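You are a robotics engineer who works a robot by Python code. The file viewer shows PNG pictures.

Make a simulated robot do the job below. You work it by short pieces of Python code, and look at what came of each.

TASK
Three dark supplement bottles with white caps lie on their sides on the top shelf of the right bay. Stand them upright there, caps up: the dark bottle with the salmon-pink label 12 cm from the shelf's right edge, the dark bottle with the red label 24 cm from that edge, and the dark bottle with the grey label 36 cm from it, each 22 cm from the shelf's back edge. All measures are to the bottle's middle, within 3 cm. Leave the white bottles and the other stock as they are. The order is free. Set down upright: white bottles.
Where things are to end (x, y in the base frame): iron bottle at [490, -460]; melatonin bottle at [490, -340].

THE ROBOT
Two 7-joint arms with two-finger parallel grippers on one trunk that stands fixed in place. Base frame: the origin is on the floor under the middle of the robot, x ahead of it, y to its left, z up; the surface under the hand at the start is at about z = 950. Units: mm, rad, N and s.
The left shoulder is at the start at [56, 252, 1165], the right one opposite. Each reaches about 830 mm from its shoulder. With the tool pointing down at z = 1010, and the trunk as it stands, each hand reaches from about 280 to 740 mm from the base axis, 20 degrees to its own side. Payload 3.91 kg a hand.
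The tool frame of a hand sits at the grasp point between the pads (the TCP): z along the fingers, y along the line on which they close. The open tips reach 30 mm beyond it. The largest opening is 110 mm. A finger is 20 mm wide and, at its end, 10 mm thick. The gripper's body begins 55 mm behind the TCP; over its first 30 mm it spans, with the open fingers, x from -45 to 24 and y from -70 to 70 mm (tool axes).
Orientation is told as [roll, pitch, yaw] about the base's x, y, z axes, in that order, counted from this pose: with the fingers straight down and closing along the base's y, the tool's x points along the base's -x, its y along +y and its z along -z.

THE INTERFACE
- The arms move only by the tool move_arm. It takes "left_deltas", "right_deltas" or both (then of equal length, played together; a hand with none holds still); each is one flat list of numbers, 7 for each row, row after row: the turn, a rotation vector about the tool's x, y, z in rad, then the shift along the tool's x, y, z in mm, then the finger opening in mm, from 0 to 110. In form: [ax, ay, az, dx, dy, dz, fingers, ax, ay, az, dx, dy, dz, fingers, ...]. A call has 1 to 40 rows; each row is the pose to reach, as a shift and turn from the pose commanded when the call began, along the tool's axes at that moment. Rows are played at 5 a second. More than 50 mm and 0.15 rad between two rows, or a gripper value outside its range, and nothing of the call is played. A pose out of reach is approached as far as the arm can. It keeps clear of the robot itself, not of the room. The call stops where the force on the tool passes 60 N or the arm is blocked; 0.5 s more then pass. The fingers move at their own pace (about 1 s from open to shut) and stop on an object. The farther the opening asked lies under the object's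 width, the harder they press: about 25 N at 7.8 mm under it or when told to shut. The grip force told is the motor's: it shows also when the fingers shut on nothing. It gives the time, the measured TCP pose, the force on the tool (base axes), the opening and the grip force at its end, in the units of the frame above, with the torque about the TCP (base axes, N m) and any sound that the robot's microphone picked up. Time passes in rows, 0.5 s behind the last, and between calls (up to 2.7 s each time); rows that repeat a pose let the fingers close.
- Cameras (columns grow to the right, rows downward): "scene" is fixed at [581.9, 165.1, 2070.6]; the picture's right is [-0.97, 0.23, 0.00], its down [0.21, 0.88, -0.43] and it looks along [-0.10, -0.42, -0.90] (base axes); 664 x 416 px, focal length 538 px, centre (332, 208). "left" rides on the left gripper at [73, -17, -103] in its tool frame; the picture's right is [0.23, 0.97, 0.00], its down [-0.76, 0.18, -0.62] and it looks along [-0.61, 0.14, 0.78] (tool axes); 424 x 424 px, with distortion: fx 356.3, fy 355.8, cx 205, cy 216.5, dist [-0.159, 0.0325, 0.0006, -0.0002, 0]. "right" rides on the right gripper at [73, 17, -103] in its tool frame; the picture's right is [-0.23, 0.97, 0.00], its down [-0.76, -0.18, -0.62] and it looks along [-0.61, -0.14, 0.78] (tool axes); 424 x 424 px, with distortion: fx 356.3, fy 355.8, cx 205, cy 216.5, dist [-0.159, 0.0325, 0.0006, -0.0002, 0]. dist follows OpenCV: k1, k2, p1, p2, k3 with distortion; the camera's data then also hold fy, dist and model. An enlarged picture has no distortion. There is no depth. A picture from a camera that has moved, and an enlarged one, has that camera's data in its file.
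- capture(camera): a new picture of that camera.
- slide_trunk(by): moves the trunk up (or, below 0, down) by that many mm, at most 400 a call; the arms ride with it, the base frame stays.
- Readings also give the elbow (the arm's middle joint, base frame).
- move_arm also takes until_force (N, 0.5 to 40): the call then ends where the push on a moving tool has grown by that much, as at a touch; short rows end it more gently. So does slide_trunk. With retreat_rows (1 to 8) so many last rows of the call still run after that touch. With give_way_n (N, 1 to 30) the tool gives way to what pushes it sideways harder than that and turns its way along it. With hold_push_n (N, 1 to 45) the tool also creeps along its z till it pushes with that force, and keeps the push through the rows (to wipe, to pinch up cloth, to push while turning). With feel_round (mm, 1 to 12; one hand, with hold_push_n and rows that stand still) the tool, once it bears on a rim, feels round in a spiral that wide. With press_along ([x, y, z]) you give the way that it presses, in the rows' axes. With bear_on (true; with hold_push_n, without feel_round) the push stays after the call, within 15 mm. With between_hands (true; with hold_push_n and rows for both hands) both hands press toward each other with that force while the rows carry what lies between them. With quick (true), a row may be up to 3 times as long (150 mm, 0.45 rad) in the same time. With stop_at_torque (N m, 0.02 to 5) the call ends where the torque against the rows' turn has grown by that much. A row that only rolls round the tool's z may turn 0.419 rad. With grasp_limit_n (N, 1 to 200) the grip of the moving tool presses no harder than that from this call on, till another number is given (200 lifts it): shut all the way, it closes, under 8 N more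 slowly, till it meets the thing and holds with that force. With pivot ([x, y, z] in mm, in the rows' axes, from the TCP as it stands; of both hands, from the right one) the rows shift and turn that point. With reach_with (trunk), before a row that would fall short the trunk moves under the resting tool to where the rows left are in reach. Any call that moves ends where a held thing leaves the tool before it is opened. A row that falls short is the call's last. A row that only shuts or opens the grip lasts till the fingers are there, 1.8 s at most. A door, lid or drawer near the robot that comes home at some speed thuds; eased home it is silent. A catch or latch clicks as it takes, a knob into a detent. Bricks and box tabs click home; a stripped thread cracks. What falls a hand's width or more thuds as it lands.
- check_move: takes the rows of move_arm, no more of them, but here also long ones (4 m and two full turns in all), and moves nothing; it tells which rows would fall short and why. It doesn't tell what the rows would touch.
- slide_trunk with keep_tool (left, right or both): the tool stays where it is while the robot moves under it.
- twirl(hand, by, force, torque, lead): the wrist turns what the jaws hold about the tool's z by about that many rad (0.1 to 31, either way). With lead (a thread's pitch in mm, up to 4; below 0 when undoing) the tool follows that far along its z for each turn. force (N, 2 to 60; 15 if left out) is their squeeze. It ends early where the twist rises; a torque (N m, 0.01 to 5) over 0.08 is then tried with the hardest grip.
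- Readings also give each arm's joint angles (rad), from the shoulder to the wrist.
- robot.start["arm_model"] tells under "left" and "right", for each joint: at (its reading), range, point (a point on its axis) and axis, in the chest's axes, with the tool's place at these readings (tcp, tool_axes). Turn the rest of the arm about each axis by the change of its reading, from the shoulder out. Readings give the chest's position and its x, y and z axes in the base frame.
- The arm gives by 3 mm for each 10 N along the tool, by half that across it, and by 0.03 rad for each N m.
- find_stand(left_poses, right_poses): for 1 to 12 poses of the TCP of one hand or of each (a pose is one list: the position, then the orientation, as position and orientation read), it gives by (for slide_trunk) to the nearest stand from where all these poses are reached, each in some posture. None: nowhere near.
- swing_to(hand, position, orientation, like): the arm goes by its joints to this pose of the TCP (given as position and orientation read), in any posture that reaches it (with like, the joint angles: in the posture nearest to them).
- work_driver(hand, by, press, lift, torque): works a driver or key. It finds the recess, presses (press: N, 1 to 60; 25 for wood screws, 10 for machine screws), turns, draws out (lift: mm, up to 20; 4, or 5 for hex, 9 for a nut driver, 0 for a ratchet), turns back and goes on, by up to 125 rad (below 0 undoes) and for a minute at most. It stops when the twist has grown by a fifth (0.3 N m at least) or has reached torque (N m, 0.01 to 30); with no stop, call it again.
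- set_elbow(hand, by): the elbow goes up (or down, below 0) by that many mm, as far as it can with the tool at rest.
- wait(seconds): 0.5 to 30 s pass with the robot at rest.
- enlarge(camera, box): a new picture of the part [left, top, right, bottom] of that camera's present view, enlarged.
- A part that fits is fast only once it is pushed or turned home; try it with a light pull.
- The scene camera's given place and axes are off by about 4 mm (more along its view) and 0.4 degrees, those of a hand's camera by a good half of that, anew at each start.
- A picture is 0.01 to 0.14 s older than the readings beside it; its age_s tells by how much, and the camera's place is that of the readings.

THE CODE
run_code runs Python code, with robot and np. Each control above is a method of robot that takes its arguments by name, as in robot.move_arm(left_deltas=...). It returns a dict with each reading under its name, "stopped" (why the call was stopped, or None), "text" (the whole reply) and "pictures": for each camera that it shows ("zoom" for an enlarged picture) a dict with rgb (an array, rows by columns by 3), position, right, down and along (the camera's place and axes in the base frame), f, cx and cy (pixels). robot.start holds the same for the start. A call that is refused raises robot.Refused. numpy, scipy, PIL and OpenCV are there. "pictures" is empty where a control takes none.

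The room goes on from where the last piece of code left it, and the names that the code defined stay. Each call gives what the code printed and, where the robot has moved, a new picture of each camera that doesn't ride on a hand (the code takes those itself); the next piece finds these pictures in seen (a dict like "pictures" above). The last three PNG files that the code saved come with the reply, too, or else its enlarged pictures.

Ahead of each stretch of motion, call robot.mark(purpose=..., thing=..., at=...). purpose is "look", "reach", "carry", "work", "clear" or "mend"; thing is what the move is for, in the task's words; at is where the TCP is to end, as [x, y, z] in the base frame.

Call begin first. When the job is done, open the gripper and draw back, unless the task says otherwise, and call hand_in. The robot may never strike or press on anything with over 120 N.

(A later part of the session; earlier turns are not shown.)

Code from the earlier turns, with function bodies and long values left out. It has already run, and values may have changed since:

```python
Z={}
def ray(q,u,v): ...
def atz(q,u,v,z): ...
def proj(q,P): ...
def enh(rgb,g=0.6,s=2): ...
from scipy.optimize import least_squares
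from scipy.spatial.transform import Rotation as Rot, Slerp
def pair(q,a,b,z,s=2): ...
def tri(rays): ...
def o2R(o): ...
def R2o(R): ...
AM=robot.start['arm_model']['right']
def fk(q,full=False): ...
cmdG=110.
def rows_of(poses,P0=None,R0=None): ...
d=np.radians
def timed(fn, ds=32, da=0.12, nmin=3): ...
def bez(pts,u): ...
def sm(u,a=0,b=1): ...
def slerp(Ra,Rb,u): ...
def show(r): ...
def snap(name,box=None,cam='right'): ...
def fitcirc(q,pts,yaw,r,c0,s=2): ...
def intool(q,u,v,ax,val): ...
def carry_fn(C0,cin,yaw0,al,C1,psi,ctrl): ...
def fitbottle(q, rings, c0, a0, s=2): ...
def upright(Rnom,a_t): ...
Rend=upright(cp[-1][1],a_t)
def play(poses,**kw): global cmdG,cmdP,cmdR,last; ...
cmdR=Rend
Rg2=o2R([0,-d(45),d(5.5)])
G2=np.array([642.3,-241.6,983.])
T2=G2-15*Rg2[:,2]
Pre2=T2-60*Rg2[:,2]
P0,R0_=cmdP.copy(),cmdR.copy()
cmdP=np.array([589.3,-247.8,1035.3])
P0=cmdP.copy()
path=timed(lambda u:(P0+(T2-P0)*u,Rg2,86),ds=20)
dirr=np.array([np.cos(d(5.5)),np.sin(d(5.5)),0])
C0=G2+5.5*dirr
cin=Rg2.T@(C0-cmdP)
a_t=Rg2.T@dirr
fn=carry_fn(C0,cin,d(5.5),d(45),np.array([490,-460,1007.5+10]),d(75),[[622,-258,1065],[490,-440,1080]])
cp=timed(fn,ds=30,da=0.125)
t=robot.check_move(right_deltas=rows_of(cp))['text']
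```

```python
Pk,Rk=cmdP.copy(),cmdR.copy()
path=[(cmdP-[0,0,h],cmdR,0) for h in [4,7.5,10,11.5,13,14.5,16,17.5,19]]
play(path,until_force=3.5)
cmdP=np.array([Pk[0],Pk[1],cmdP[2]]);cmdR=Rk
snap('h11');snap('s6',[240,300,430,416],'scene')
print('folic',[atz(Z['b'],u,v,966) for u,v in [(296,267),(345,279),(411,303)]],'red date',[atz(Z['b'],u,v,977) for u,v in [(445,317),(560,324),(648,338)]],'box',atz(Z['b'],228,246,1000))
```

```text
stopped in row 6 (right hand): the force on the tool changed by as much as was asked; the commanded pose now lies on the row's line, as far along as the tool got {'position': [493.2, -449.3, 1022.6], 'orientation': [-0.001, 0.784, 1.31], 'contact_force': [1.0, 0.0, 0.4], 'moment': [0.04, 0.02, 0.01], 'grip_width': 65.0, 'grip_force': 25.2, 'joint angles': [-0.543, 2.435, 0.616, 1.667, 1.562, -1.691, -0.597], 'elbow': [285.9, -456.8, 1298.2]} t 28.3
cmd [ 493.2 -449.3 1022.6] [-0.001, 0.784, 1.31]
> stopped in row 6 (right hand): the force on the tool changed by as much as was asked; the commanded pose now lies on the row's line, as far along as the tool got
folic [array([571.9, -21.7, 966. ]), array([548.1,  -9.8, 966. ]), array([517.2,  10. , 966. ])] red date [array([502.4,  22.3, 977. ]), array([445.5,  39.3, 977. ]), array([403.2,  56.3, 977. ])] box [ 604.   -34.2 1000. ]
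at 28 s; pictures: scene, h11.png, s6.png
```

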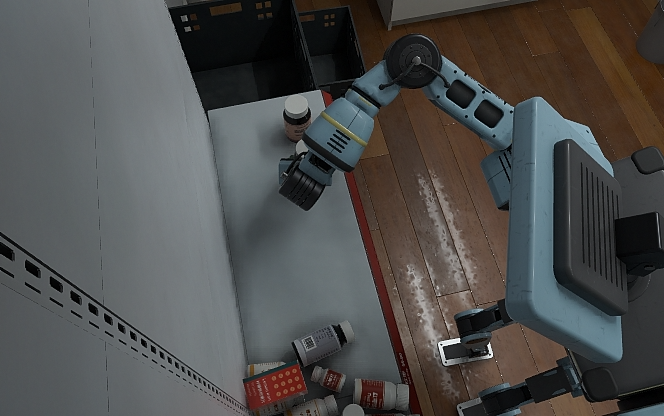

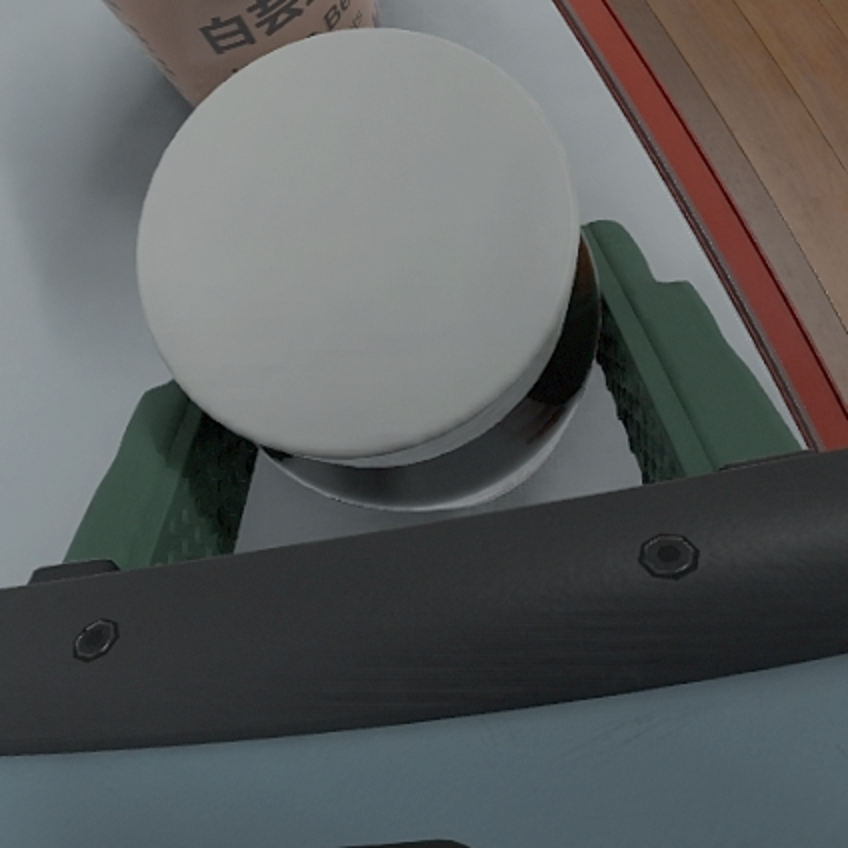

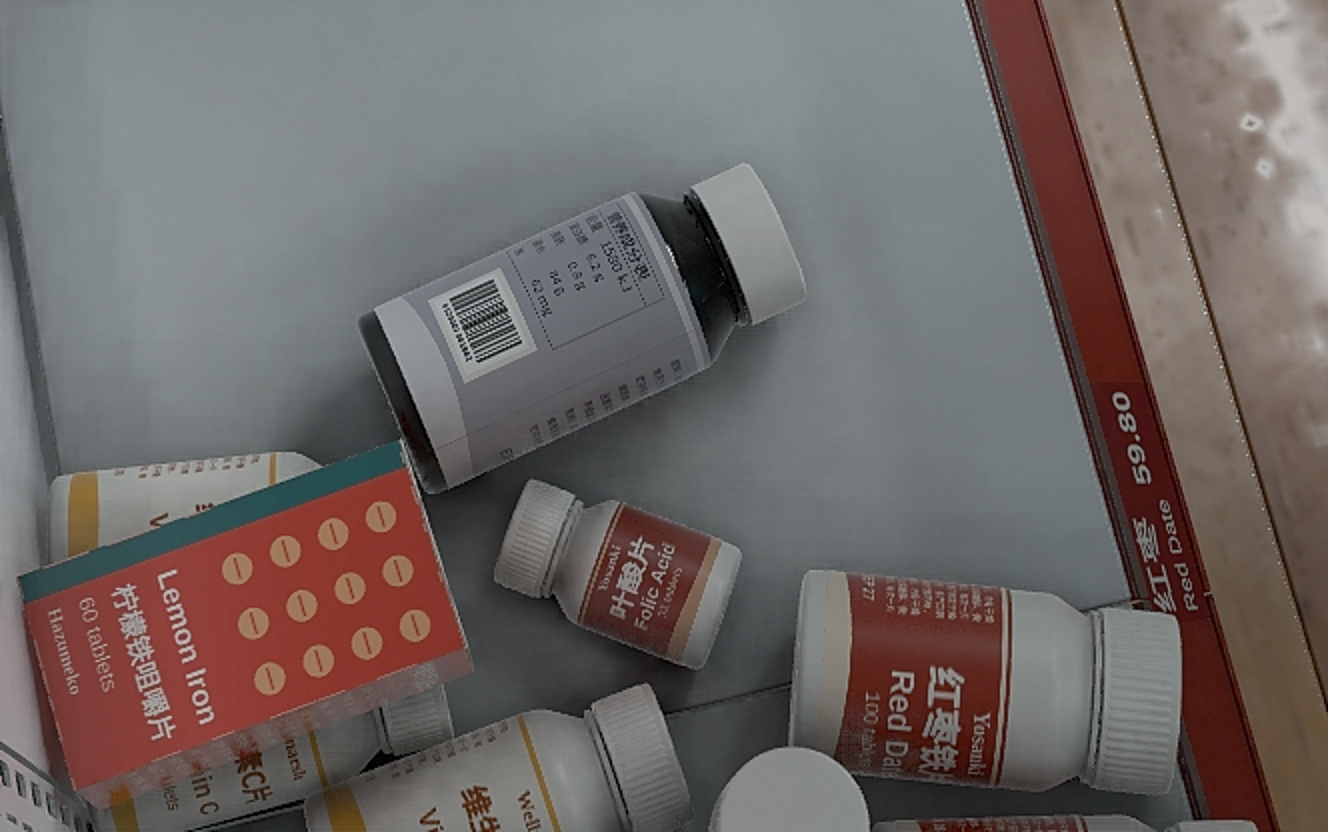

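```python
yw=d(11.35);dirg=np.array([np.cos(yw),np.sin(yw),0]);capg=np.array([487.1,-69.5,977.])
Rg3=o2R([0,-d(45),yw]); G3=capg+46*dirg; T3=G3-18*Rg3[:,2]; Pre3=T3-60*Rg3[:,2]
P0,R0_=cmdP.copy(),cmdR.copy()
path=timed(lambda u:(bez([P0,P0-110*R0_[:,2],Pre3-55*Rg3[:,2]+[0,-10,10],Pre3],u),slerp(R0_,Rg3,sm(u,0.15,0.97)),92-24*sm(u,0.4,0.8)),ds=36,da=0.135)
for P,R,g in path:
    pts=[P+R@[x,s*g/2,z] for x in(-10,10) for s in(-1,1) for z in (0,30)]
    print(P,np.degrees(R2o(R)),'cam',P+R@[73,17,-103],'gap',round(min(np.hypot(p[0]-490,p[1]+460) for p in pts)-33))
t=robot.check_move(right_deltas=rows_of(path+[(T3,Rg3,68)]))['text'];print(t)
assert 'every row' in t
robot.mark(purpose='clear',thing='dark bottle with the red label',at=[float(x) for x in cmdP])
play([(cmdP,cmdR,92)])
robot.mark(purpose='reach',thing='dark bottle with the grey label',at=[float(x) for x in T3])
play(path)
snap('h12');snap('s7',[260,290,440,410],'scene')
```

```text
[ 494.5 -441.4 1030.2] [ 0. 45. 75.] cam [ 483.6 -416.5 1154.7] gap 13
[ 496.2 -422.2 1042.6] [ 0. 45. 75.] cam [ 485.2 -397.3 1167.1] gap 10
[ 495.7 -390.5 1055.9] [-0.3 44.6 74.5] cam [ 484.2 -366.2 1180.4] gap 19
[ 493.2 -357.3 1064.7] [-3.1 41.1 70.5] cam [ 476.  -338.6 1189.5] gap 41
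[ 489.9 -326.3 1070. ] [-6.5 35.2 65. ] cam [ 463.3 -315.9 1194.1] gap 66
[ 486.8 -301.  1072.8] [-9.  29.  60.2] cam [ 450.4 -298.2 1194.8] gap 88
[ 483.9 -278.4 1074.3] [-10.9  22.7  55.9] cam [ 437.4 -282.6 1192.8] gap 108
[ 481.1 -257.5 1074.9] [-12.2  16.3  52. ] cam [ 424.5 -267.7 1188.5] gap 128
[ 478.5 -237.7 1074.9] [-13.    9.8  48.4] cam [ 411.9 -252.8 1182.4] gap 147
[ 476.1 -218.7 1074.3] [-13.4   3.3  44.9] cam [ 399.8 -237.7 1174.5] gap 167
[ 473.8 -200.4 1073.1] [-13.4  -3.3  41.4] cam [ 388.2 -221.9 1165.1] gap 186
[ 471.7 -182.4 1071.5] [-13.   -9.8  37.9] cam [ 377.5 -205.4 1154.2] gap 205
[ 469.8 -164.7 1069.3] [-12.2 -16.3  34.3] cam [ 367.8 -187.9 1142. ] gap 225
[ 468.3 -147.2 1066.5] [-10.9 -22.7  30.4] cam [ 359.3 -169.3 1128.6] gap 244
[ 467.2 -129.6 1062.8] [ -9.  -29.   26.2] cam [ 352.3 -149.4 1114. ] gap 262
[ 466.9 -111.7 1057.9] [ -6.5 -35.2  21.3] cam [ 347.1 -128.  1097.9] gap 281
[ 468.2  -92.6 1050.5] [ -3.  -41.1  15.7] cam [ 344.6 -104.2 1079.2] gap 300
[ 472.6  -76.9 1040.3] [ -0.2 -44.7  11.7] cam [ 347.3  -85.1 1062.1] gap 316
[ 478.1  -71.3 1032.2] [  0.  -45.   11.3] cam [ 352.8  -79.1 1053.4] gap 321
right hand would fall short: row 19, 20 (row 19: joint 1, 2 at its end (1 is at the shoulder); short by 8.0 mm and 0.0 rad; another posture of the arm reaches the last pose; with reach_with the robot looks for a place from which the rows are in reach)
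Traceback (most recent call last):
  File "code17", line 10, in <module>
    assert 'every row' in t
           ^^^^^^^^^^^^^^^^
AssertionError
at 28 s; pictures: scene
```

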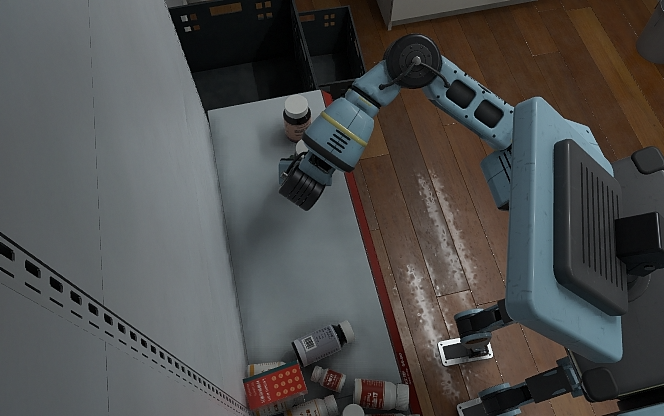

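```python
lo,hi=np.array(AM['range']).T
def ik(P,R,q0,q3=None):
    def f(q):
        p,r=fk(q); e=list((p-P)/100)+list(Rot.from_matrix(r.T@R).as_rotvec())
        if q3 is not None: e.append(q[2]-q3)
        return e
    z=least_squares(f,np.array(q0,float)); return z.x,z.cost
qn=last['right_joint angles']
for nm,P,R in [('now',cmdP,cmdR),('pre',Pre3,Rg3),('T',T3,Rg3)]:
    q=np.array(qn) if nm=='now' else np.array([-0.9,2.43,0.82,2,0.93,-0.9,1.4])
    for q3 in [0.6,0.8,1.0,1.2,1.4,1.6,1.8,1.9,2.0]:
        q,c=ik(P,R,q,q3); print(nm,np.round(q,2).tolist(),round(c,5),fk(q,True)[2][3])
for al in [30,35,40]:
    Rg3=o2R([0,-d(al),yw]); T3=G3-18*Rg3[:,2]; Pre3=T3-60*Rg3[:,2]
    path=timed(lambda u:(bez([P0,P0-110*R0_[:,2],Pre3-55*Rg3[:,2]+[0,-10,10],Pre3],u),slerp(R0_,Rg3,sm(u,0.15,0.97)),92-24*sm(u,0.4,0.8)),ds=36,da=0.135)
    print(al,len(path),robot.check_move(right_deltas=rows_of(path+[(T3,Rg3,68)]))['text'])
```

```text
now [-0.53, 2.44, 0.6, 1.66, 1.57, -1.68, -0.6] 0.0 [ 287.7 -452.6 1298.9]
now [-0.65, 2.35, 0.8, 1.66, 1.46, -1.82, -0.61] 0.0 [ 284.  -474.1 1267.5]
now [-0.77, 2.28, 1.0, 1.66, 1.35, -1.93, -0.63] 0.0 [ 281.5 -488.  1237.8]
now [-0.91, 2.24, 1.2, 1.66, 1.25, -2.03, -0.66] 0.0 [ 279.8 -496.4 1209.9]
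now [-1.05, 2.21, 1.4, 1.66, 1.15, -2.12, -0.7] 0.0 [ 278.7 -500.8 1183.3]
now [-1.19, 2.21, 1.6, 1.66, 1.05, -2.2, -0.75] 0.0 [ 278.1 -501.9 1157.4]
now [-1.33, 2.22, 1.8, 1.66, 0.93, -2.28, -0.82] 0.0 [ 278.  -499.9 1131.3]
now [-1.4, 2.23, 1.9, 1.66, 0.86, -2.32, -0.86] 0.0 [ 278.1 -497.6 1118. ]
now [-1.47, 2.25, 2.0, 1.66, 0.79, -2.35, -0.9] 0.0 [ 278.3 -494.4 1104.4]
pre [-0.19, 3.1, 0.6, 2.26, 0.82, -0.65, 2.37] 0.0 [ 268.4 -249.8 1423.4]
pre [-0.39, 2.87, 0.8, 2.26, 0.91, -0.89, 2.07] 0.0 [ 306.6 -321.1 1375.6]
pre [-0.58, 2.72, 1.0, 2.26, 0.91, -1.09, 1.89] 0.0 [ 330.1 -364.7 1320.3]
pre [-0.78, 2.63, 1.2, 2.26, 0.88, -1.26, 1.75] 0.0 [ 343.9 -390.1 1265.2]
pre [-0.98, 2.58, 1.4, 2.26, 0.84, -1.4, 1.62] 0.0 [ 351.  -402.9 1211.5]
pre [-1.18, 2.57, 1.6, 2.26, 0.78, -1.53, 1.5] 0.0 [ 353.  -406.1 1158.9]
pre [-1.37, 2.59, 1.8, 2.26, 0.71, -1.66, 1.36] 0.0 [ 350.1 -400.3 1106. ]
pre [-1.47, 2.62, 1.9, 2.26, 0.66, -1.71, 1.29] 0.0 [ 346.8 -393.7 1079.1]
pre [-1.57, 2.65, 2.0, 2.26, 0.61, -1.77, 1.21] 0.0 [ 341.9 -384.2 1051.8]
T [-0.4, 3.08, 0.6, 2.1, 0.76, -0.7, 2.3] 0.0 [ 316.9 -255.1 1374.5]
T [-0.57, 2.88, 0.8, 2.1, 0.82, -0.9, 2.02] 0.0 [ 341.4 -316.8 1327.3]
T [-0.75, 2.75, 1.0, 2.1, 0.81, -1.07, 1.83] 0.0 [ 354.4 -356.7 1274.5]
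T [-0.93, 2.66, 1.2, 2.1, 0.77, -1.21, 1.68] 0.0 [ 359.7 -380.7 1221.9]
T [-1.12, 2.62, 1.4, 2.1, 0.72, -1.33, 1.54] 0.0 [ 359.4 -393.  1170.7]
T [-1.3, 2.61, 1.6, 2.1, 0.66, -1.44, 1.4] 0.0 [ 354.8 -396.1 1120.8]
T [-1.49, 2.63, 1.8, 2.1, 0.59, -1.54, 1.26] 0.0 [ 345.9 -390.5 1071.3]
T [-1.58, 2.65, 1.9, 2.1, 0.54, -1.59, 1.19] 0.0 [ 339.7 -384.1 1046.5]
T [-1.67, 2.68, 2.0, 2.1, 0.49, -1.64, 1.11] 0.0 [ 332.2 -375.  1021.6]
30 18 right hand would fall short: row 16, 17, 18, 19 (row 16: joint 2 at its end (1 is at the shoulder); short by 5.0 mm and 0.017 rad; another posture of the arm reaches the last pose; with reach_with the robot looks for a place from which the rows are in reach)
35 18 right hand would fall short: row 17, 18, 19 (row 17: joint 2 at its end (1 is at the shoulder); short by 11.0 mm and 0.035 rad; another posture of the arm reaches the last pose; with reach_with the robot looks for a place from which the rows are in reach)
40 18 right hand would fall short: row 18, 19 (row 18: joint 1, 2 at its end (1 is at the shoulder); short by 13.0 mm and 0.0 rad; another posture of the arm reaches the last pose; with reach_with the robot looks for a place from which the rows are in reach)
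at 28 s; pictures: scene
```

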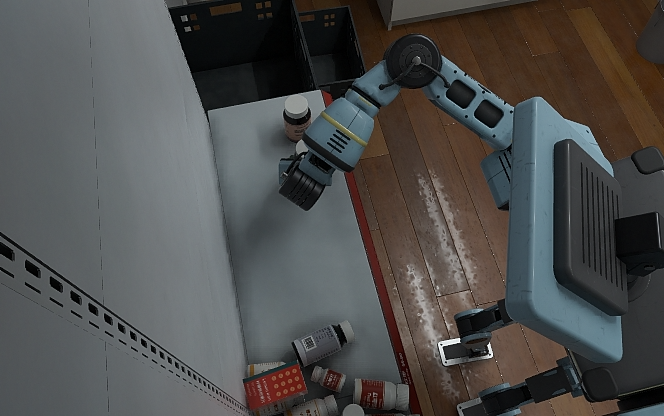

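```python
def plan3(al,phi,sg,zt,op=66):
    Rg3=Rot.from_rotvec(dirg*d(phi)).as_matrix()@o2R([0,-d(al),yw]); G3=capg+sg*dirg; T3=G3-zt*Rg3[:,2]; Pre3=T3-55*Rg3[:,2]
    path=timed(lambda u:(bez([P0,P0-110*R0_[:,2],Pre3-55*Rg3[:,2]+[0,-10,10],Pre3],u),slerp(R0_,Rg3,sm(u,0.15,0.97)),92-(92-op)*sm(u,0.4,0.8)),ds=36,da=0.135)
    return Rg3,G3,T3,Pre3,path
for al,phi,sg,zt in [(45,10,44,22),(45,13,44,22),(45,15,44,23),(50,10,44,22),(50,13,44,22),(50,15,44,22)]:
    Rg3,G3,T3,Pre3,path=plan3(al,phi,sg,zt)
    q=np.array([-0.9,2.43,0.82,2,0.93,-0.9,1.4]); out=[]
    for q3 in [1.1,1.25,1.4]:
        q,c=ik(T3,Rg3,q,q3); out.append(np.round(q[:2],2).tolist())
    print(al,phi,sg,zt,'low',(T3+Rg3@[10,-43,30]),'+y tip',T3+Rg3@[-10,43,30],T3+Rg3@[10,43,30],out,robot.check_move(right_deltas=rows_of(path+[(T3,Rg3,66)]))['text'])
```

```text
45 10 44 22 low [ 536.8 -100.5  957. ] +y tip [534.4 -17.1 985.9] [520.1 -17.4 971.9] [[-0.85, 2.61], [-0.98, 2.56], [-1.12, 2.53]] every row is in reach
45 13 44 22 low [536.5 -99.4 954.9] +y tip [534.5 -17.6 988.1] [520.  -17.2 974.3] [[-0.85, 2.58], [-0.99, 2.54], [-1.12, 2.51]] every row is in reach
45 15 44 23 low [535.7 -98.9 954.3] +y tip [534.  -18.3 990.2] [519.4 -17.5 976.5] [[-0.86, 2.57], [-0.99, 2.52], [-1.13, 2.49]] every row is in reach
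50 10 44 22 low [ 537.8 -100.2  956.9] +y tip [534.3 -17.3 986.9] [521.2 -17.2 971.9] [[-0.89, 2.6], [-1.02, 2.56], [-1.16, 2.53]] every row is in reach
50 13 44 22 low [537.6 -99.2 954.9] +y tip [534.4 -17.8 989.1] [521.1 -17.  974.2] [[-0.89, 2.58], [-1.03, 2.53], [-1.17, 2.51]] every row is in reach
50 15 44 22 low [537.5 -98.4 953.5] +y tip [534.5 -18.3 990.6] [521.1 -16.9 975.8] [[-0.9, 2.57], [-1.03, 2.52], [-1.17, 2.49]] every row is in reach
at 28 s; pictures: scene
```

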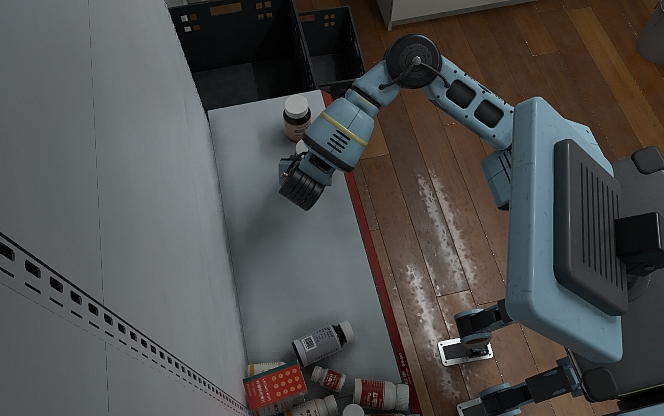

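```python
Rg3,G3,T3,Pre3,path=plan3(45,12.5,46,22,68)
t=robot.check_move(right_deltas=rows_of(path+[(T3,Rg3,68)]))['text'];print(t)
assert 'every row' in t
print([round(min(np.hypot(*((P+R@[x,s*g/2,z])[:2]-[490,-460])) for x in(-10,10) for s in(-1,1) for z in (0,15,30))-33) for P,R,g in path[:5]])
robot.mark(purpose='clear',thing='dark bottle with the red label',at=[float(x) for x in cmdP])
play([(cmdP,cmdR,92)])
robot.mark(purpose='reach',thing='dark bottle with the grey label',at=[float(x) for x in T3])
play(path)
snap('h12');snap('s7',[260,290,440,410],'scene')
```

```text
every row is in reach
[13, 10, 21, 44, 66]
None {'position': [493.2, -449.4, 1022.5], 'orientation': [-0.001, 0.784, 1.308], 'contact_force': [-0.2, 0.2, -0.7], 'mean force': [-0.03, -0.08, -0.07], 'moment': [0.04, 0.02, -0.02], 'grip_width': 92.1, 'grip_force': 0.0, 'joint angles': [-0.543, 2.435, 0.616, 1.667, 1.56, -1.691, -0.595], 'elbow': [285.9, -456.8, 1298.2]} t 29.1
cmd [ 492.7 -449.8 1022.6] [0.0, 0.785, 1.309]
None {'position': [481.2, -82.1, 1029.4], 'orientation': [0.305, -0.763, -0.017], 'contact_force': [0.3, -0.4, -0.4], 'moment': [0.06, -0.01, -0.01], 'grip_width': 68.4, 'grip_force': 0.1, 'joint angles': [-0.733, 2.52, 1.108, 2.29, 0.808, -1.021, 1.881], 'elbow': [323.7, -422.6, 1268.7]} t 33.4
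cmd [ 481.1  -82.7 1030.2] [0.304, -0.762, -0.015]
at 33 s; pictures: scene, h12.png, s7.png
```

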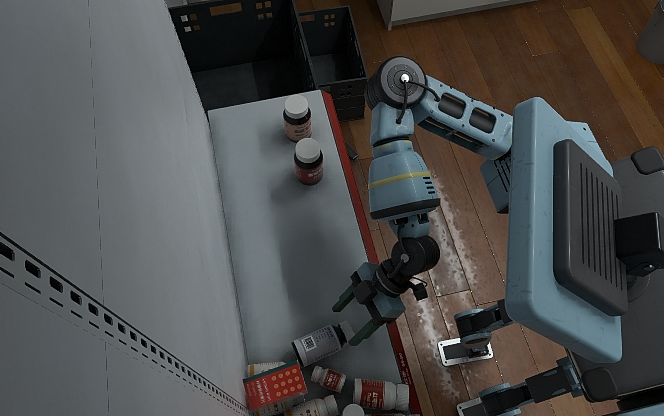

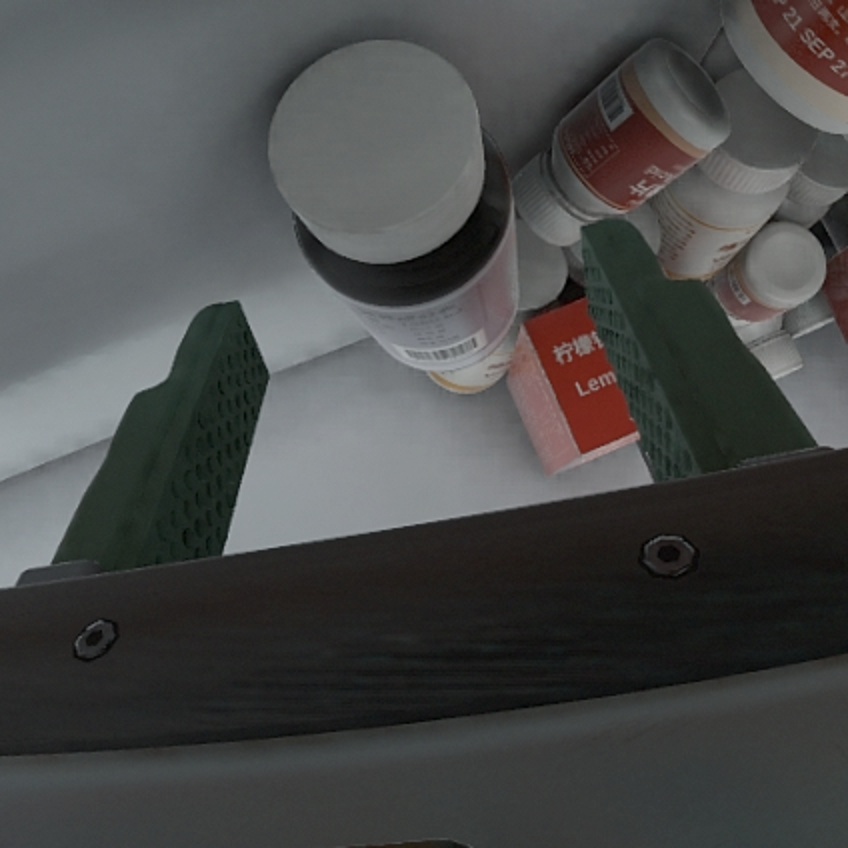

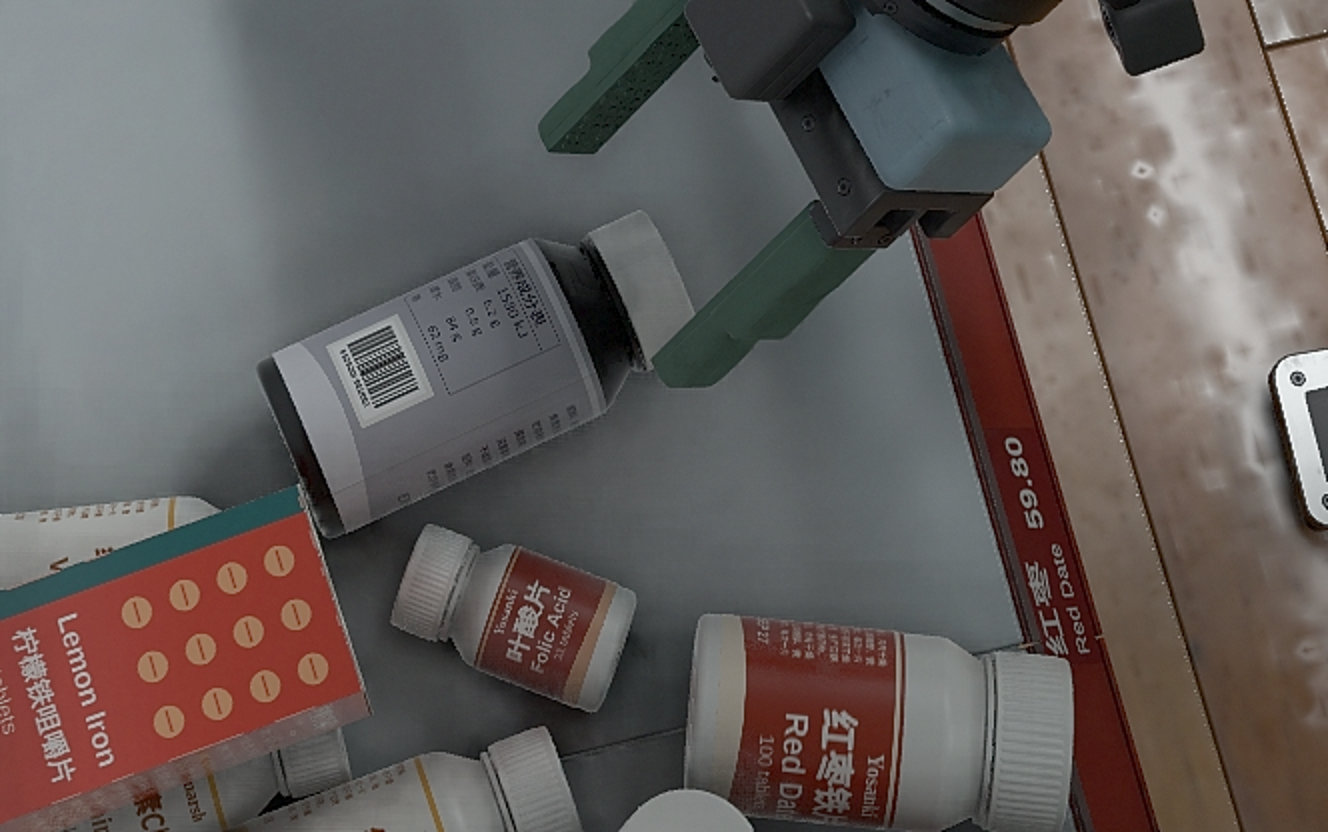

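```python
print(fitcirc(Z['h12'],[(269,145),(380,39),(480,118),(365,233),(300,73),(450,65),(295,207)],yw,21.4,capg))
Bc=tri([ray(Z['h12'],275,237),ray(Z['s7'],149,242.5)]);print(Bc)
for uv in [(506,372),(523,322),(581,455)]:
    o,dd=ray(Z['h12'],uv[0]/2,uv[1]/2); print([o+dd*(x-o[0])/dd[0] for x in (600,695)])
snap('h12z',[190,100,340,250])
```

```text
(array([482.7, -69.2, 974.8]), array([-0.1,  0. ,  0.3,  0. ,  0.3, -0.4, -0.1]))
(array([ 604.5,  -29.7, 1046.7]), [np.float64(3.982761254751392), np.float64(3.9827612547514026)])
[array([ 600. ,  -35. , 1008.6]), array([695. , -11.7, 991.1])]
[array([600. , -21.9, 993.7]), array([695. ,   6.5, 970.3])]
[array([ 600. ,  -21.9, 1045.5]), array([ 695. ,    6.5, 1042.5])]
at 33 s; pictures: h12z.png
```

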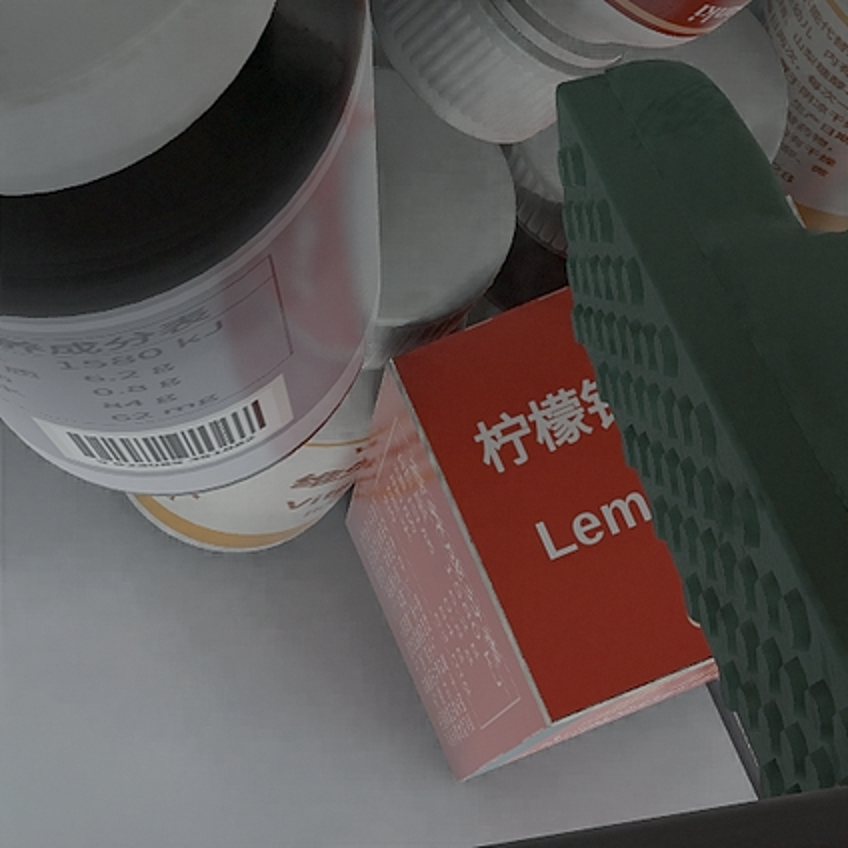

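```python
C0=capg+60.2*dirg; cin=Rg3.T@(C0-T3); a_t=Rg3.T@dirg
def plan_c3(psi):
    C1=np.array([490,-340,1010.2+10])
    def fn(u):
        w=sm(u,0.1,0.95)
        R=Rot.from_rotvec(dirg*d(12.5)*(1-sm(u,0.1,0.7))).as_matrix()@o2R([0,-d(45)+d(90)*sm(u,0.1,0.92),yw+(d(psi)-yw)*w])
        C=bez([C0,C0+[-40,-75,70],[490,-320,1095],C1],u)
        return (C-R@cin,R,0)
    return timed(fn,ds=30,da=0.125)
for psi in [70,80,90,100,110]:
    cp=plan_c3(psi)
    q=np.array([-0.543,2.435,0.616,1.667,1.56,-1.691,-0.595]);out=[]
    for q3 in [0.8,1.0,1.2]:
        q,c=ik(cp[-1][0],cp[-1][1],q,q3);out.append(np.round(q,2).tolist())
    P,R,_=cp[-1]
    ex=[(P-[0,0,12],R,0),(P-[0,0,12]-80*R[:,2],R,90)]
    print(psi,len(cp),out,robot.check_move(right_deltas=rows_of([(T3,Rg3,68)]+cp+ex))['text'])
```

```text
70 21 [[-0.61, 2.66, 0.8, 1.61, 1.79, -1.85, -0.38], [-0.73, 2.58, 1.0, 1.61, 1.67, -1.99, -0.36], [-0.86, 2.52, 1.2, 1.61, 1.56, -2.12, -0.35]] right hand would fall short: row 19, 20, 21, 24 (row 19: joint 2, 6 at its end (1 is at the shoulder); short by 10.0 mm and 0.122 rad; another posture of the arm reaches the last pose; with reach_with the robot looks for a place from which the rows are in reach)
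80 21 [[-0.57, 2.64, 0.8, 1.72, 1.7, -1.8, -0.45], [-0.7, 2.55, 1.0, 1.72, 1.59, -1.95, -0.44], [-0.84, 2.49, 1.2, 1.72, 1.48, -2.09, -0.45]] right hand would fall short: row 20, 24 (row 20: joint 2, 6 at its end (1 is at the shoulder); short by 14.0 mm and 0.122 rad; another posture of the arm reaches the last pose; with reach_with the robot looks for a place from which the rows are in reach)
90 22 [[-0.54, 2.61, 0.8, 1.83, 1.61, -1.75, -0.53], [-0.68, 2.51, 1.0, 1.83, 1.5, -1.91, -0.53], [-0.83, 2.45, 1.2, 1.83, 1.39, -2.05, -0.55]] right hand would fall short: row 25 (row 25: joint 2, 6 at its end (1 is at the shoulder); short by 35.0 mm and 0.0 rad; another posture of the arm reaches the last pose; with reach_with the robot looks for a place from which the rows are in reach)
100 23 [[-0.51, 2.56, 0.8, 1.94, 1.5, -1.7, -0.61], [-0.66, 2.47, 1.0, 1.94, 1.4, -1.86, -0.63], [-0.81, 2.41, 1.2, 1.94, 1.3, -2.0, -0.66]] right hand would fall short: row 26 (row 26: joint 2, 6 at its end (1 is at the shoulder); short by 5.0 mm and 0.0 rad; another posture of the arm reaches the last pose; with reach_with the robot looks for a place from which the rows are in reach)
110 24 [[-0.49, 2.51, 0.8, 2.04, 1.39, -1.66, -0.7], [-0.64, 2.41, 1.0, 2.04, 1.3, -1.81, -0.73], [-0.8, 2.35, 1.2, 2.04, 1.21, -1.95, -0.78]] every row is in reach
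at 33 s; pictures: scene
```

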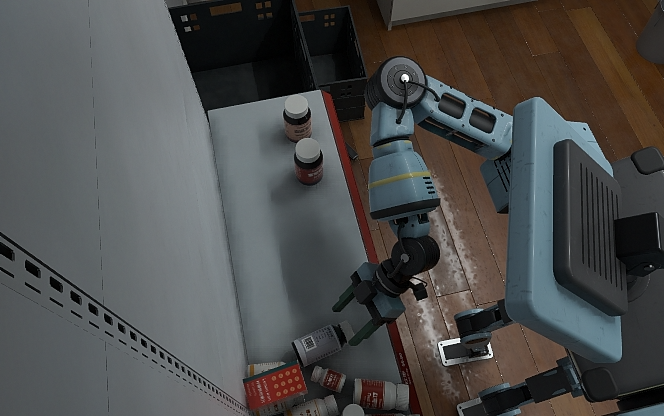

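```python
P0=cmdP.copy()
path=timed(lambda u:(P0+(T3-P0)*u,Rg3,68),ds=16)
play(path)
assert last['stopped'] is None and np.linalg.norm(last['right_contact_force'])<4 and np.linalg.norm(np.array(last['right_position'])-T3)<3.5
play([(cmdP,Rg3,0)])
snap('h13');snap('s8',[260,290,440,410],'scene')
cp=plan_c3(110)
for P,R,g in cp:
    C=P+R@cin;a=R@a_t
    print(P,np.degrees(R2o(R)),'low',round(C[2]-60*abs(a[2])-27*np.sqrt(max(0,1-a[2]**2))-950,1),'base',C+60*a,'cam',P+R@[73,17,-103])
print(robot.check_move(right_deltas=rows_of(cp))['text'])
```

```text
None {'position': [517.8, -66.1, 991.0], 'orientation': [0.303, -0.764, -0.015], 'contact_force': [-0.3, -0.6, 0.7], 'moment': [-0.02, -0.02, -0.02], 'grip_width': 68.4, 'grip_force': 0.1, 'joint angles': [-0.939, 2.56, 1.199, 2.135, 0.728, -1.028, 1.787], 'elbow': [344.2, -411.0, 1214.9]} t 35.0
cmd [517.6 -66.8 992.2] [0.304, -0.762, -0.015]
None {'position': [518.1, -66.9, 990.9], 'orientation': [0.305, -0.764, -0.015], 'contact_force': [-0.5, -0.2, 0.1], 'mean force': [-0.23, 0.31, -0.04], 'moment': [0.01, -0.01, -0.02], 'grip_width': 53.1, 'grip_force': 25.2, 'joint angles': [-0.939, 2.559, 1.197, 2.136, 0.726, -1.026, 1.789], 'elbow': [345.0, -412.3, 1213.7]} t 35.9
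cmd [517.6 -66.8 992.2] [0.304, -0.762, -0.015]
[514.1 -73.7 998.3] [ 17.4 -43.7  -0.9] low 6.1 base [601.5 -52.7 983.1] cam [ 389.8  -86.4 1022.7]
[ 507.8  -88.5 1009.7] [ 17.4 -43.7  -0.9] low 17.5 base [595.2 -67.5 994.5] cam [ 383.4 -101.2 1034.1]
[ 500.4 -112.5 1025.1] [ 16.5 -42.6   1.7] low 31.1 base [ 586.7  -88.8 1008. ] cam [ 377.  -129.  1052.1]
[ 496.2 -136.  1038.4] [ 14.1 -39.2   8.7] low 38.8 base [ 578.8 -104.9 1015.7] cam [ 376.6 -163.1 1072.9]
[ 494.5 -153.8 1047.9] [ 11.9 -35.4  15.7] low 42.2 base [ 572.2 -116.  1018.9] cam [ 380.3 -190.8 1090.5]
[ 494.  -168.7 1055.5] [  9.9 -31.4  22.4] low 43.9 base [ 565.8 -125.3 1020.2] cam [ 386.4 -214.1 1106.5]
[ 494.  -181.8 1062. ] [  8.1 -27.2  28.7] low 44.7 base [ 559.5 -133.9 1020.4] cam [ 394.1 -233.9 1121.4]
[ 494.5 -193.4 1067.7] [  6.6 -22.8  34.7] low 44.8 base [ 553.  -142.5 1019.9] cam [ 403.  -250.5 1135.5]
[ 495.1 -203.9 1072.7] [  5.2 -18.3  40.4] low 44.6 base [ 546.4 -151.4 1018.7] cam [ 412.6 -264.3 1148.7]
[ 495.9 -213.5 1077.1] [  4.1 -13.6  45.9] low 44.2 base [ 539.7 -160.6 1017.2] cam [ 422.6 -275.2 1161. ]
[ 496.7 -222.3 1080.9] [ 3.1 -8.8 51.1] low 43.6 base [ 533.2 -170.5 1015.5] cam [ 432.6 -283.6 1172.3]
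[ 497.3 -230.4 1084.2] [ 2.3 -3.9 56.2] low 43.1 base [ 526.8 -181.  1013.5] cam [ 442.3 -289.6 1182.6]
[ 497.8 -237.9 1086.8] [ 1.6  1.  61.2] low 42.7 base [ 520.6 -192.1 1011.5] cam [ 451.3 -293.5 1191.6]
[ 498.1 -245.1 1088.9] [ 1.1  6.  66.2] low 42.4 base [ 514.8 -204.  1009.4] cam [ 459.3 -295.5 1199.3]
[ 498.  -252.  1090.4] [ 0.6 11.  71. ] low 42.2 base [ 509.4 -216.5 1007.3] cam [ 466.2 -295.9 1205.7]
[ 497.7 -258.8 1091.3] [ 0.3 16.  75.9] low 42.1 base [ 504.5 -229.7 1005.2] cam [ 471.6 -295.2 1210.5]
[ 496.9 -265.6 1091.5] [ 0.1 21.  80.9] low 42.2 base [ 500.3 -243.5 1003.1] cam [ 475.3 -293.8 1213.8]
[ 495.7 -272.6 1090.9] [ 0.  25.9 85.9] low 42.1 base [ 496.7 -257.9 1001. ] cam [ 477.3 -292.1 1215.4]
[ 494.  -280.2 1089.4] [ 0.  30.6 91.2] low 41.8 base [ 493.9 -272.9  998.6] cam [ 477.2 -290.9 1215.2]
[ 491.9 -288.3 1086.7] [ 0.  35.2 96.5] low 41.0 base [ 491.9 -288.5  995.6] cam [ 475.1 -290.5 1212.9]
[ 489.4 -297.6 1082.2] [  0.   39.8 101.9] low 38.9 base [ 490.9 -304.8  991.4] cam [ 470.7 -291.5 1208.1]
[ 486.3 -309.8 1073.5] [  0.   44.  107.5] low 33.0 base [ 490.5 -323.2  983.5] cam [ 464.4 -296.8 1198.3]
[ 484.8 -321.8 1059.1] [ -0.  45. 110.] low 19.3 base [ 490.1 -336.4  969.3] cam [ 461.5 -307.7 1183.6]
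[ 484.7 -325.4 1050. ] [ -0.  45. 110.] low 10.2 base [ 490.  -340.   960.2] cam [ 461.4 -311.3 1174.4]
every row is in reach
at 36 s; pictures: scene, h13.png, s8.png
```

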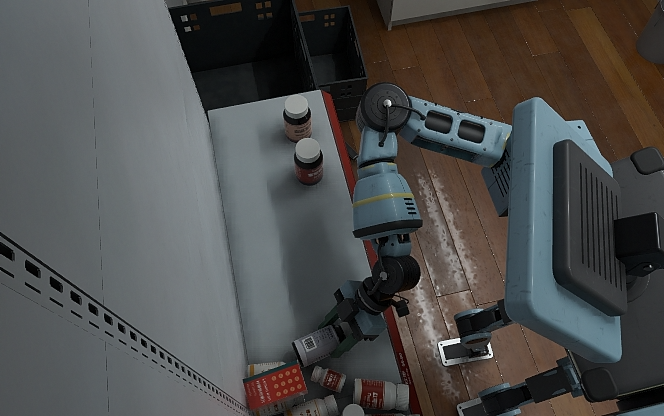

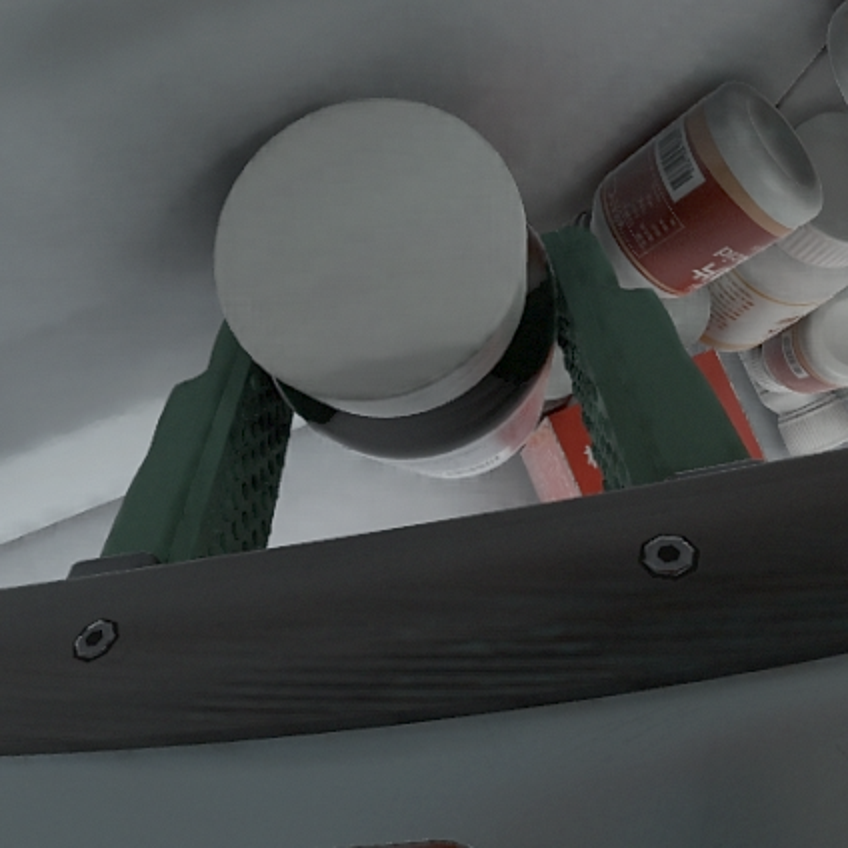

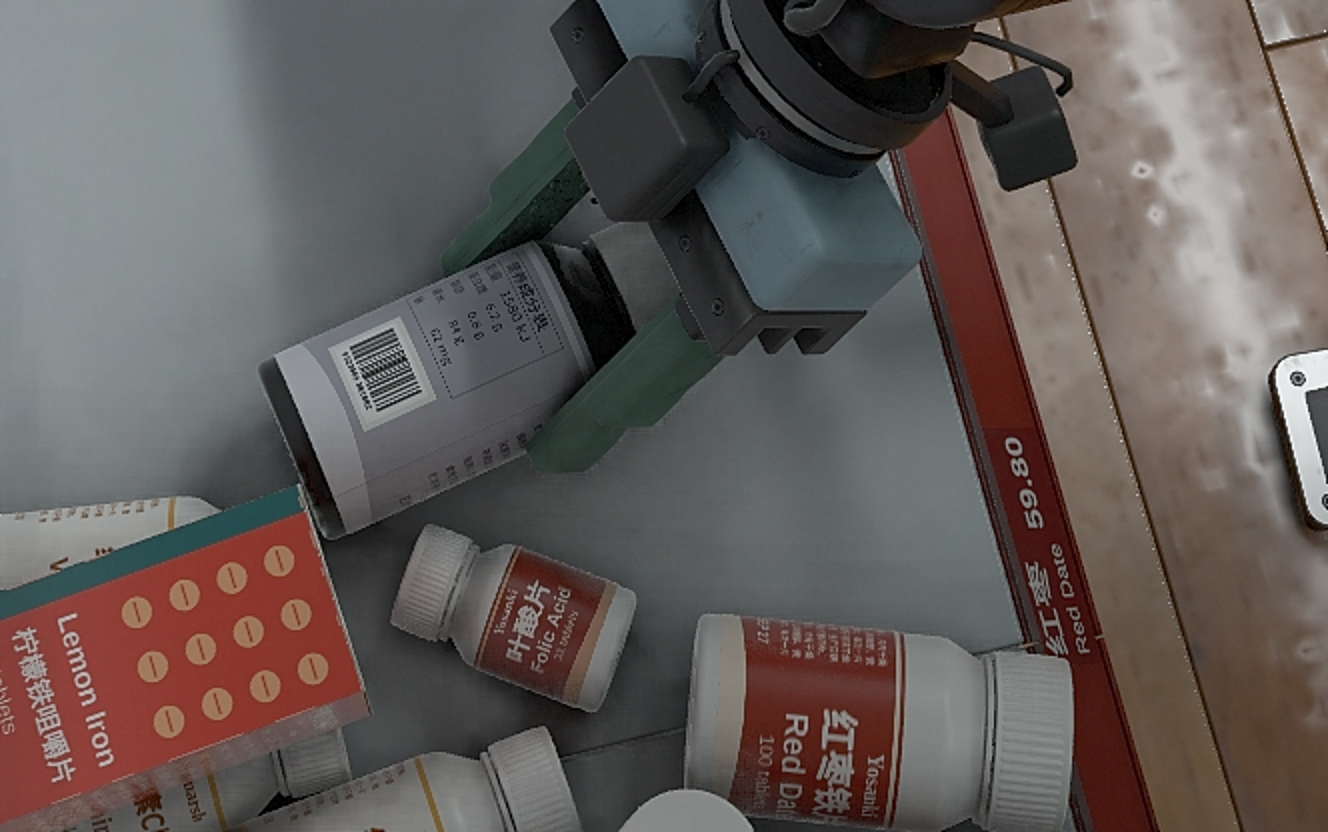

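```python
robot.mark(purpose='carry',thing='dark bottle with the grey label',at=[float(x) for x in cp[-1][0]-[0,0,10]])
play(cp)
snap('h14')
```

```text
None {'position': [484.3, -323.9, 1049.0], 'orientation': [-0.007, 0.783, 1.915], 'contact_force': [0.5, -0.4, -2.0], 'moment': [0.01, 0.06, -0.03], 'grip_width': 53.1, 'grip_force': 25.0, 'joint angles': [-0.529, 2.482, 0.852, 2.042, 1.37, -1.698, -0.696], 'elbow': [292.2, -436.7, 1311.9]} t 41.1
cmd [ 484.7 -325.4 1050. ] [-0.0, 0.785, 1.92]
at 41 s; pictures: scene, h14.png
```

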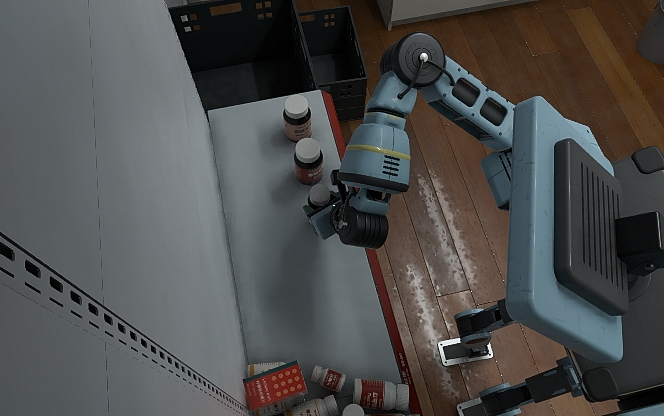

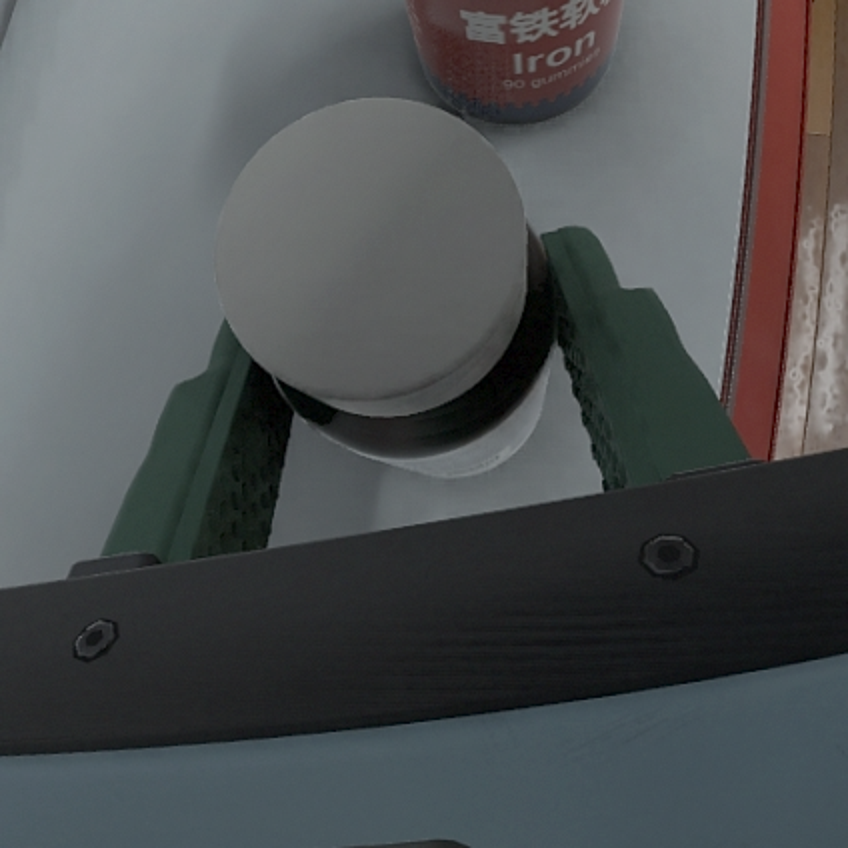

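```python
Pk,Rk=cmdP.copy(),cmdR.copy()
path=[(cmdP-[0,0,h],cmdR,0) for h in [4,7,9,10.5,12,13.5,15,16.5,18]]
play(path,until_force=3.5)
cmdP=np.array([Pk[0],Pk[1],cmdP[2]]);cmdR=Rk
snap('h15')
P0,R0_=cmdP.copy(),cmdR.copy()
Pf=np.array([410,-285,1165.]);Rf=o2R([0,d(15),d(100)])
ret=timed(lambda u:(bez([P0,P0-85*R0_[:,2],Pf],u),slerp(R0_,Rf,sm(u,0.25,1)),90),ds=26,da=0.12)
for P,R,g in ret:
    pts=[P+R@[x,s*g/2,z] for x in(-10,10) for s in(-1,1) for z in (0,15,30)]
    print(P,'gap',round(min(np.hypot(max(0,np.hypot(p[0]-490,p[1]+340)-27),max(0,p[2]-1071)) for p in pts)))
print(robot.check_move(right_deltas=rows_of(ret))['text'])
```

```text
stopped in row 7 (right hand): the force on the tool changed by as much as was asked; the commanded pose now lies on the row's line, as far along as the tool got {'position': [484.4, -323.8, 1041.0], 'orientation': [-0.002, 0.788, 1.915], 'contact_force': [-0.7, -0.1, -0.3], 'moment': [0.01, 0.06, -0.02], 'grip_width': 53.1, 'grip_force': 25.1, 'joint angles': [-0.546, 2.491, 0.84, 2.04, 1.356, -1.688, -0.681], 'elbow': [296.7, -433.5, 1308.7]} t 42.9
cmd [ 484.4 -323.8 1041. ] [-0.002, 0.788, 1.915]
> stopped in row 7 (right hand): the force on the tool changed by as much as was asked; the commanded pose now lies on the row's line, as far along as the tool got
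[ 482.7 -320.4 1046.4] gap 18
[ 478.3 -311.1 1057.7] gap 17
[ 470.3 -299.2 1075.4] gap 17
[ 460.7 -290.2 1093.6] gap 19
[ 452.5 -285.4 1107.4] gap 25
[ 444.6 -282.8 1119.5] gap 34
[ 436.  -281.5 1131.9] gap 43
[ 424.3 -281.9 1147.4] gap 57
[ 414.8 -283.7 1159.2] gap 68
[ 410. -285. 1165.] gap 74
every row is in reach
at 43 s; pictures: scene, h15.png
```

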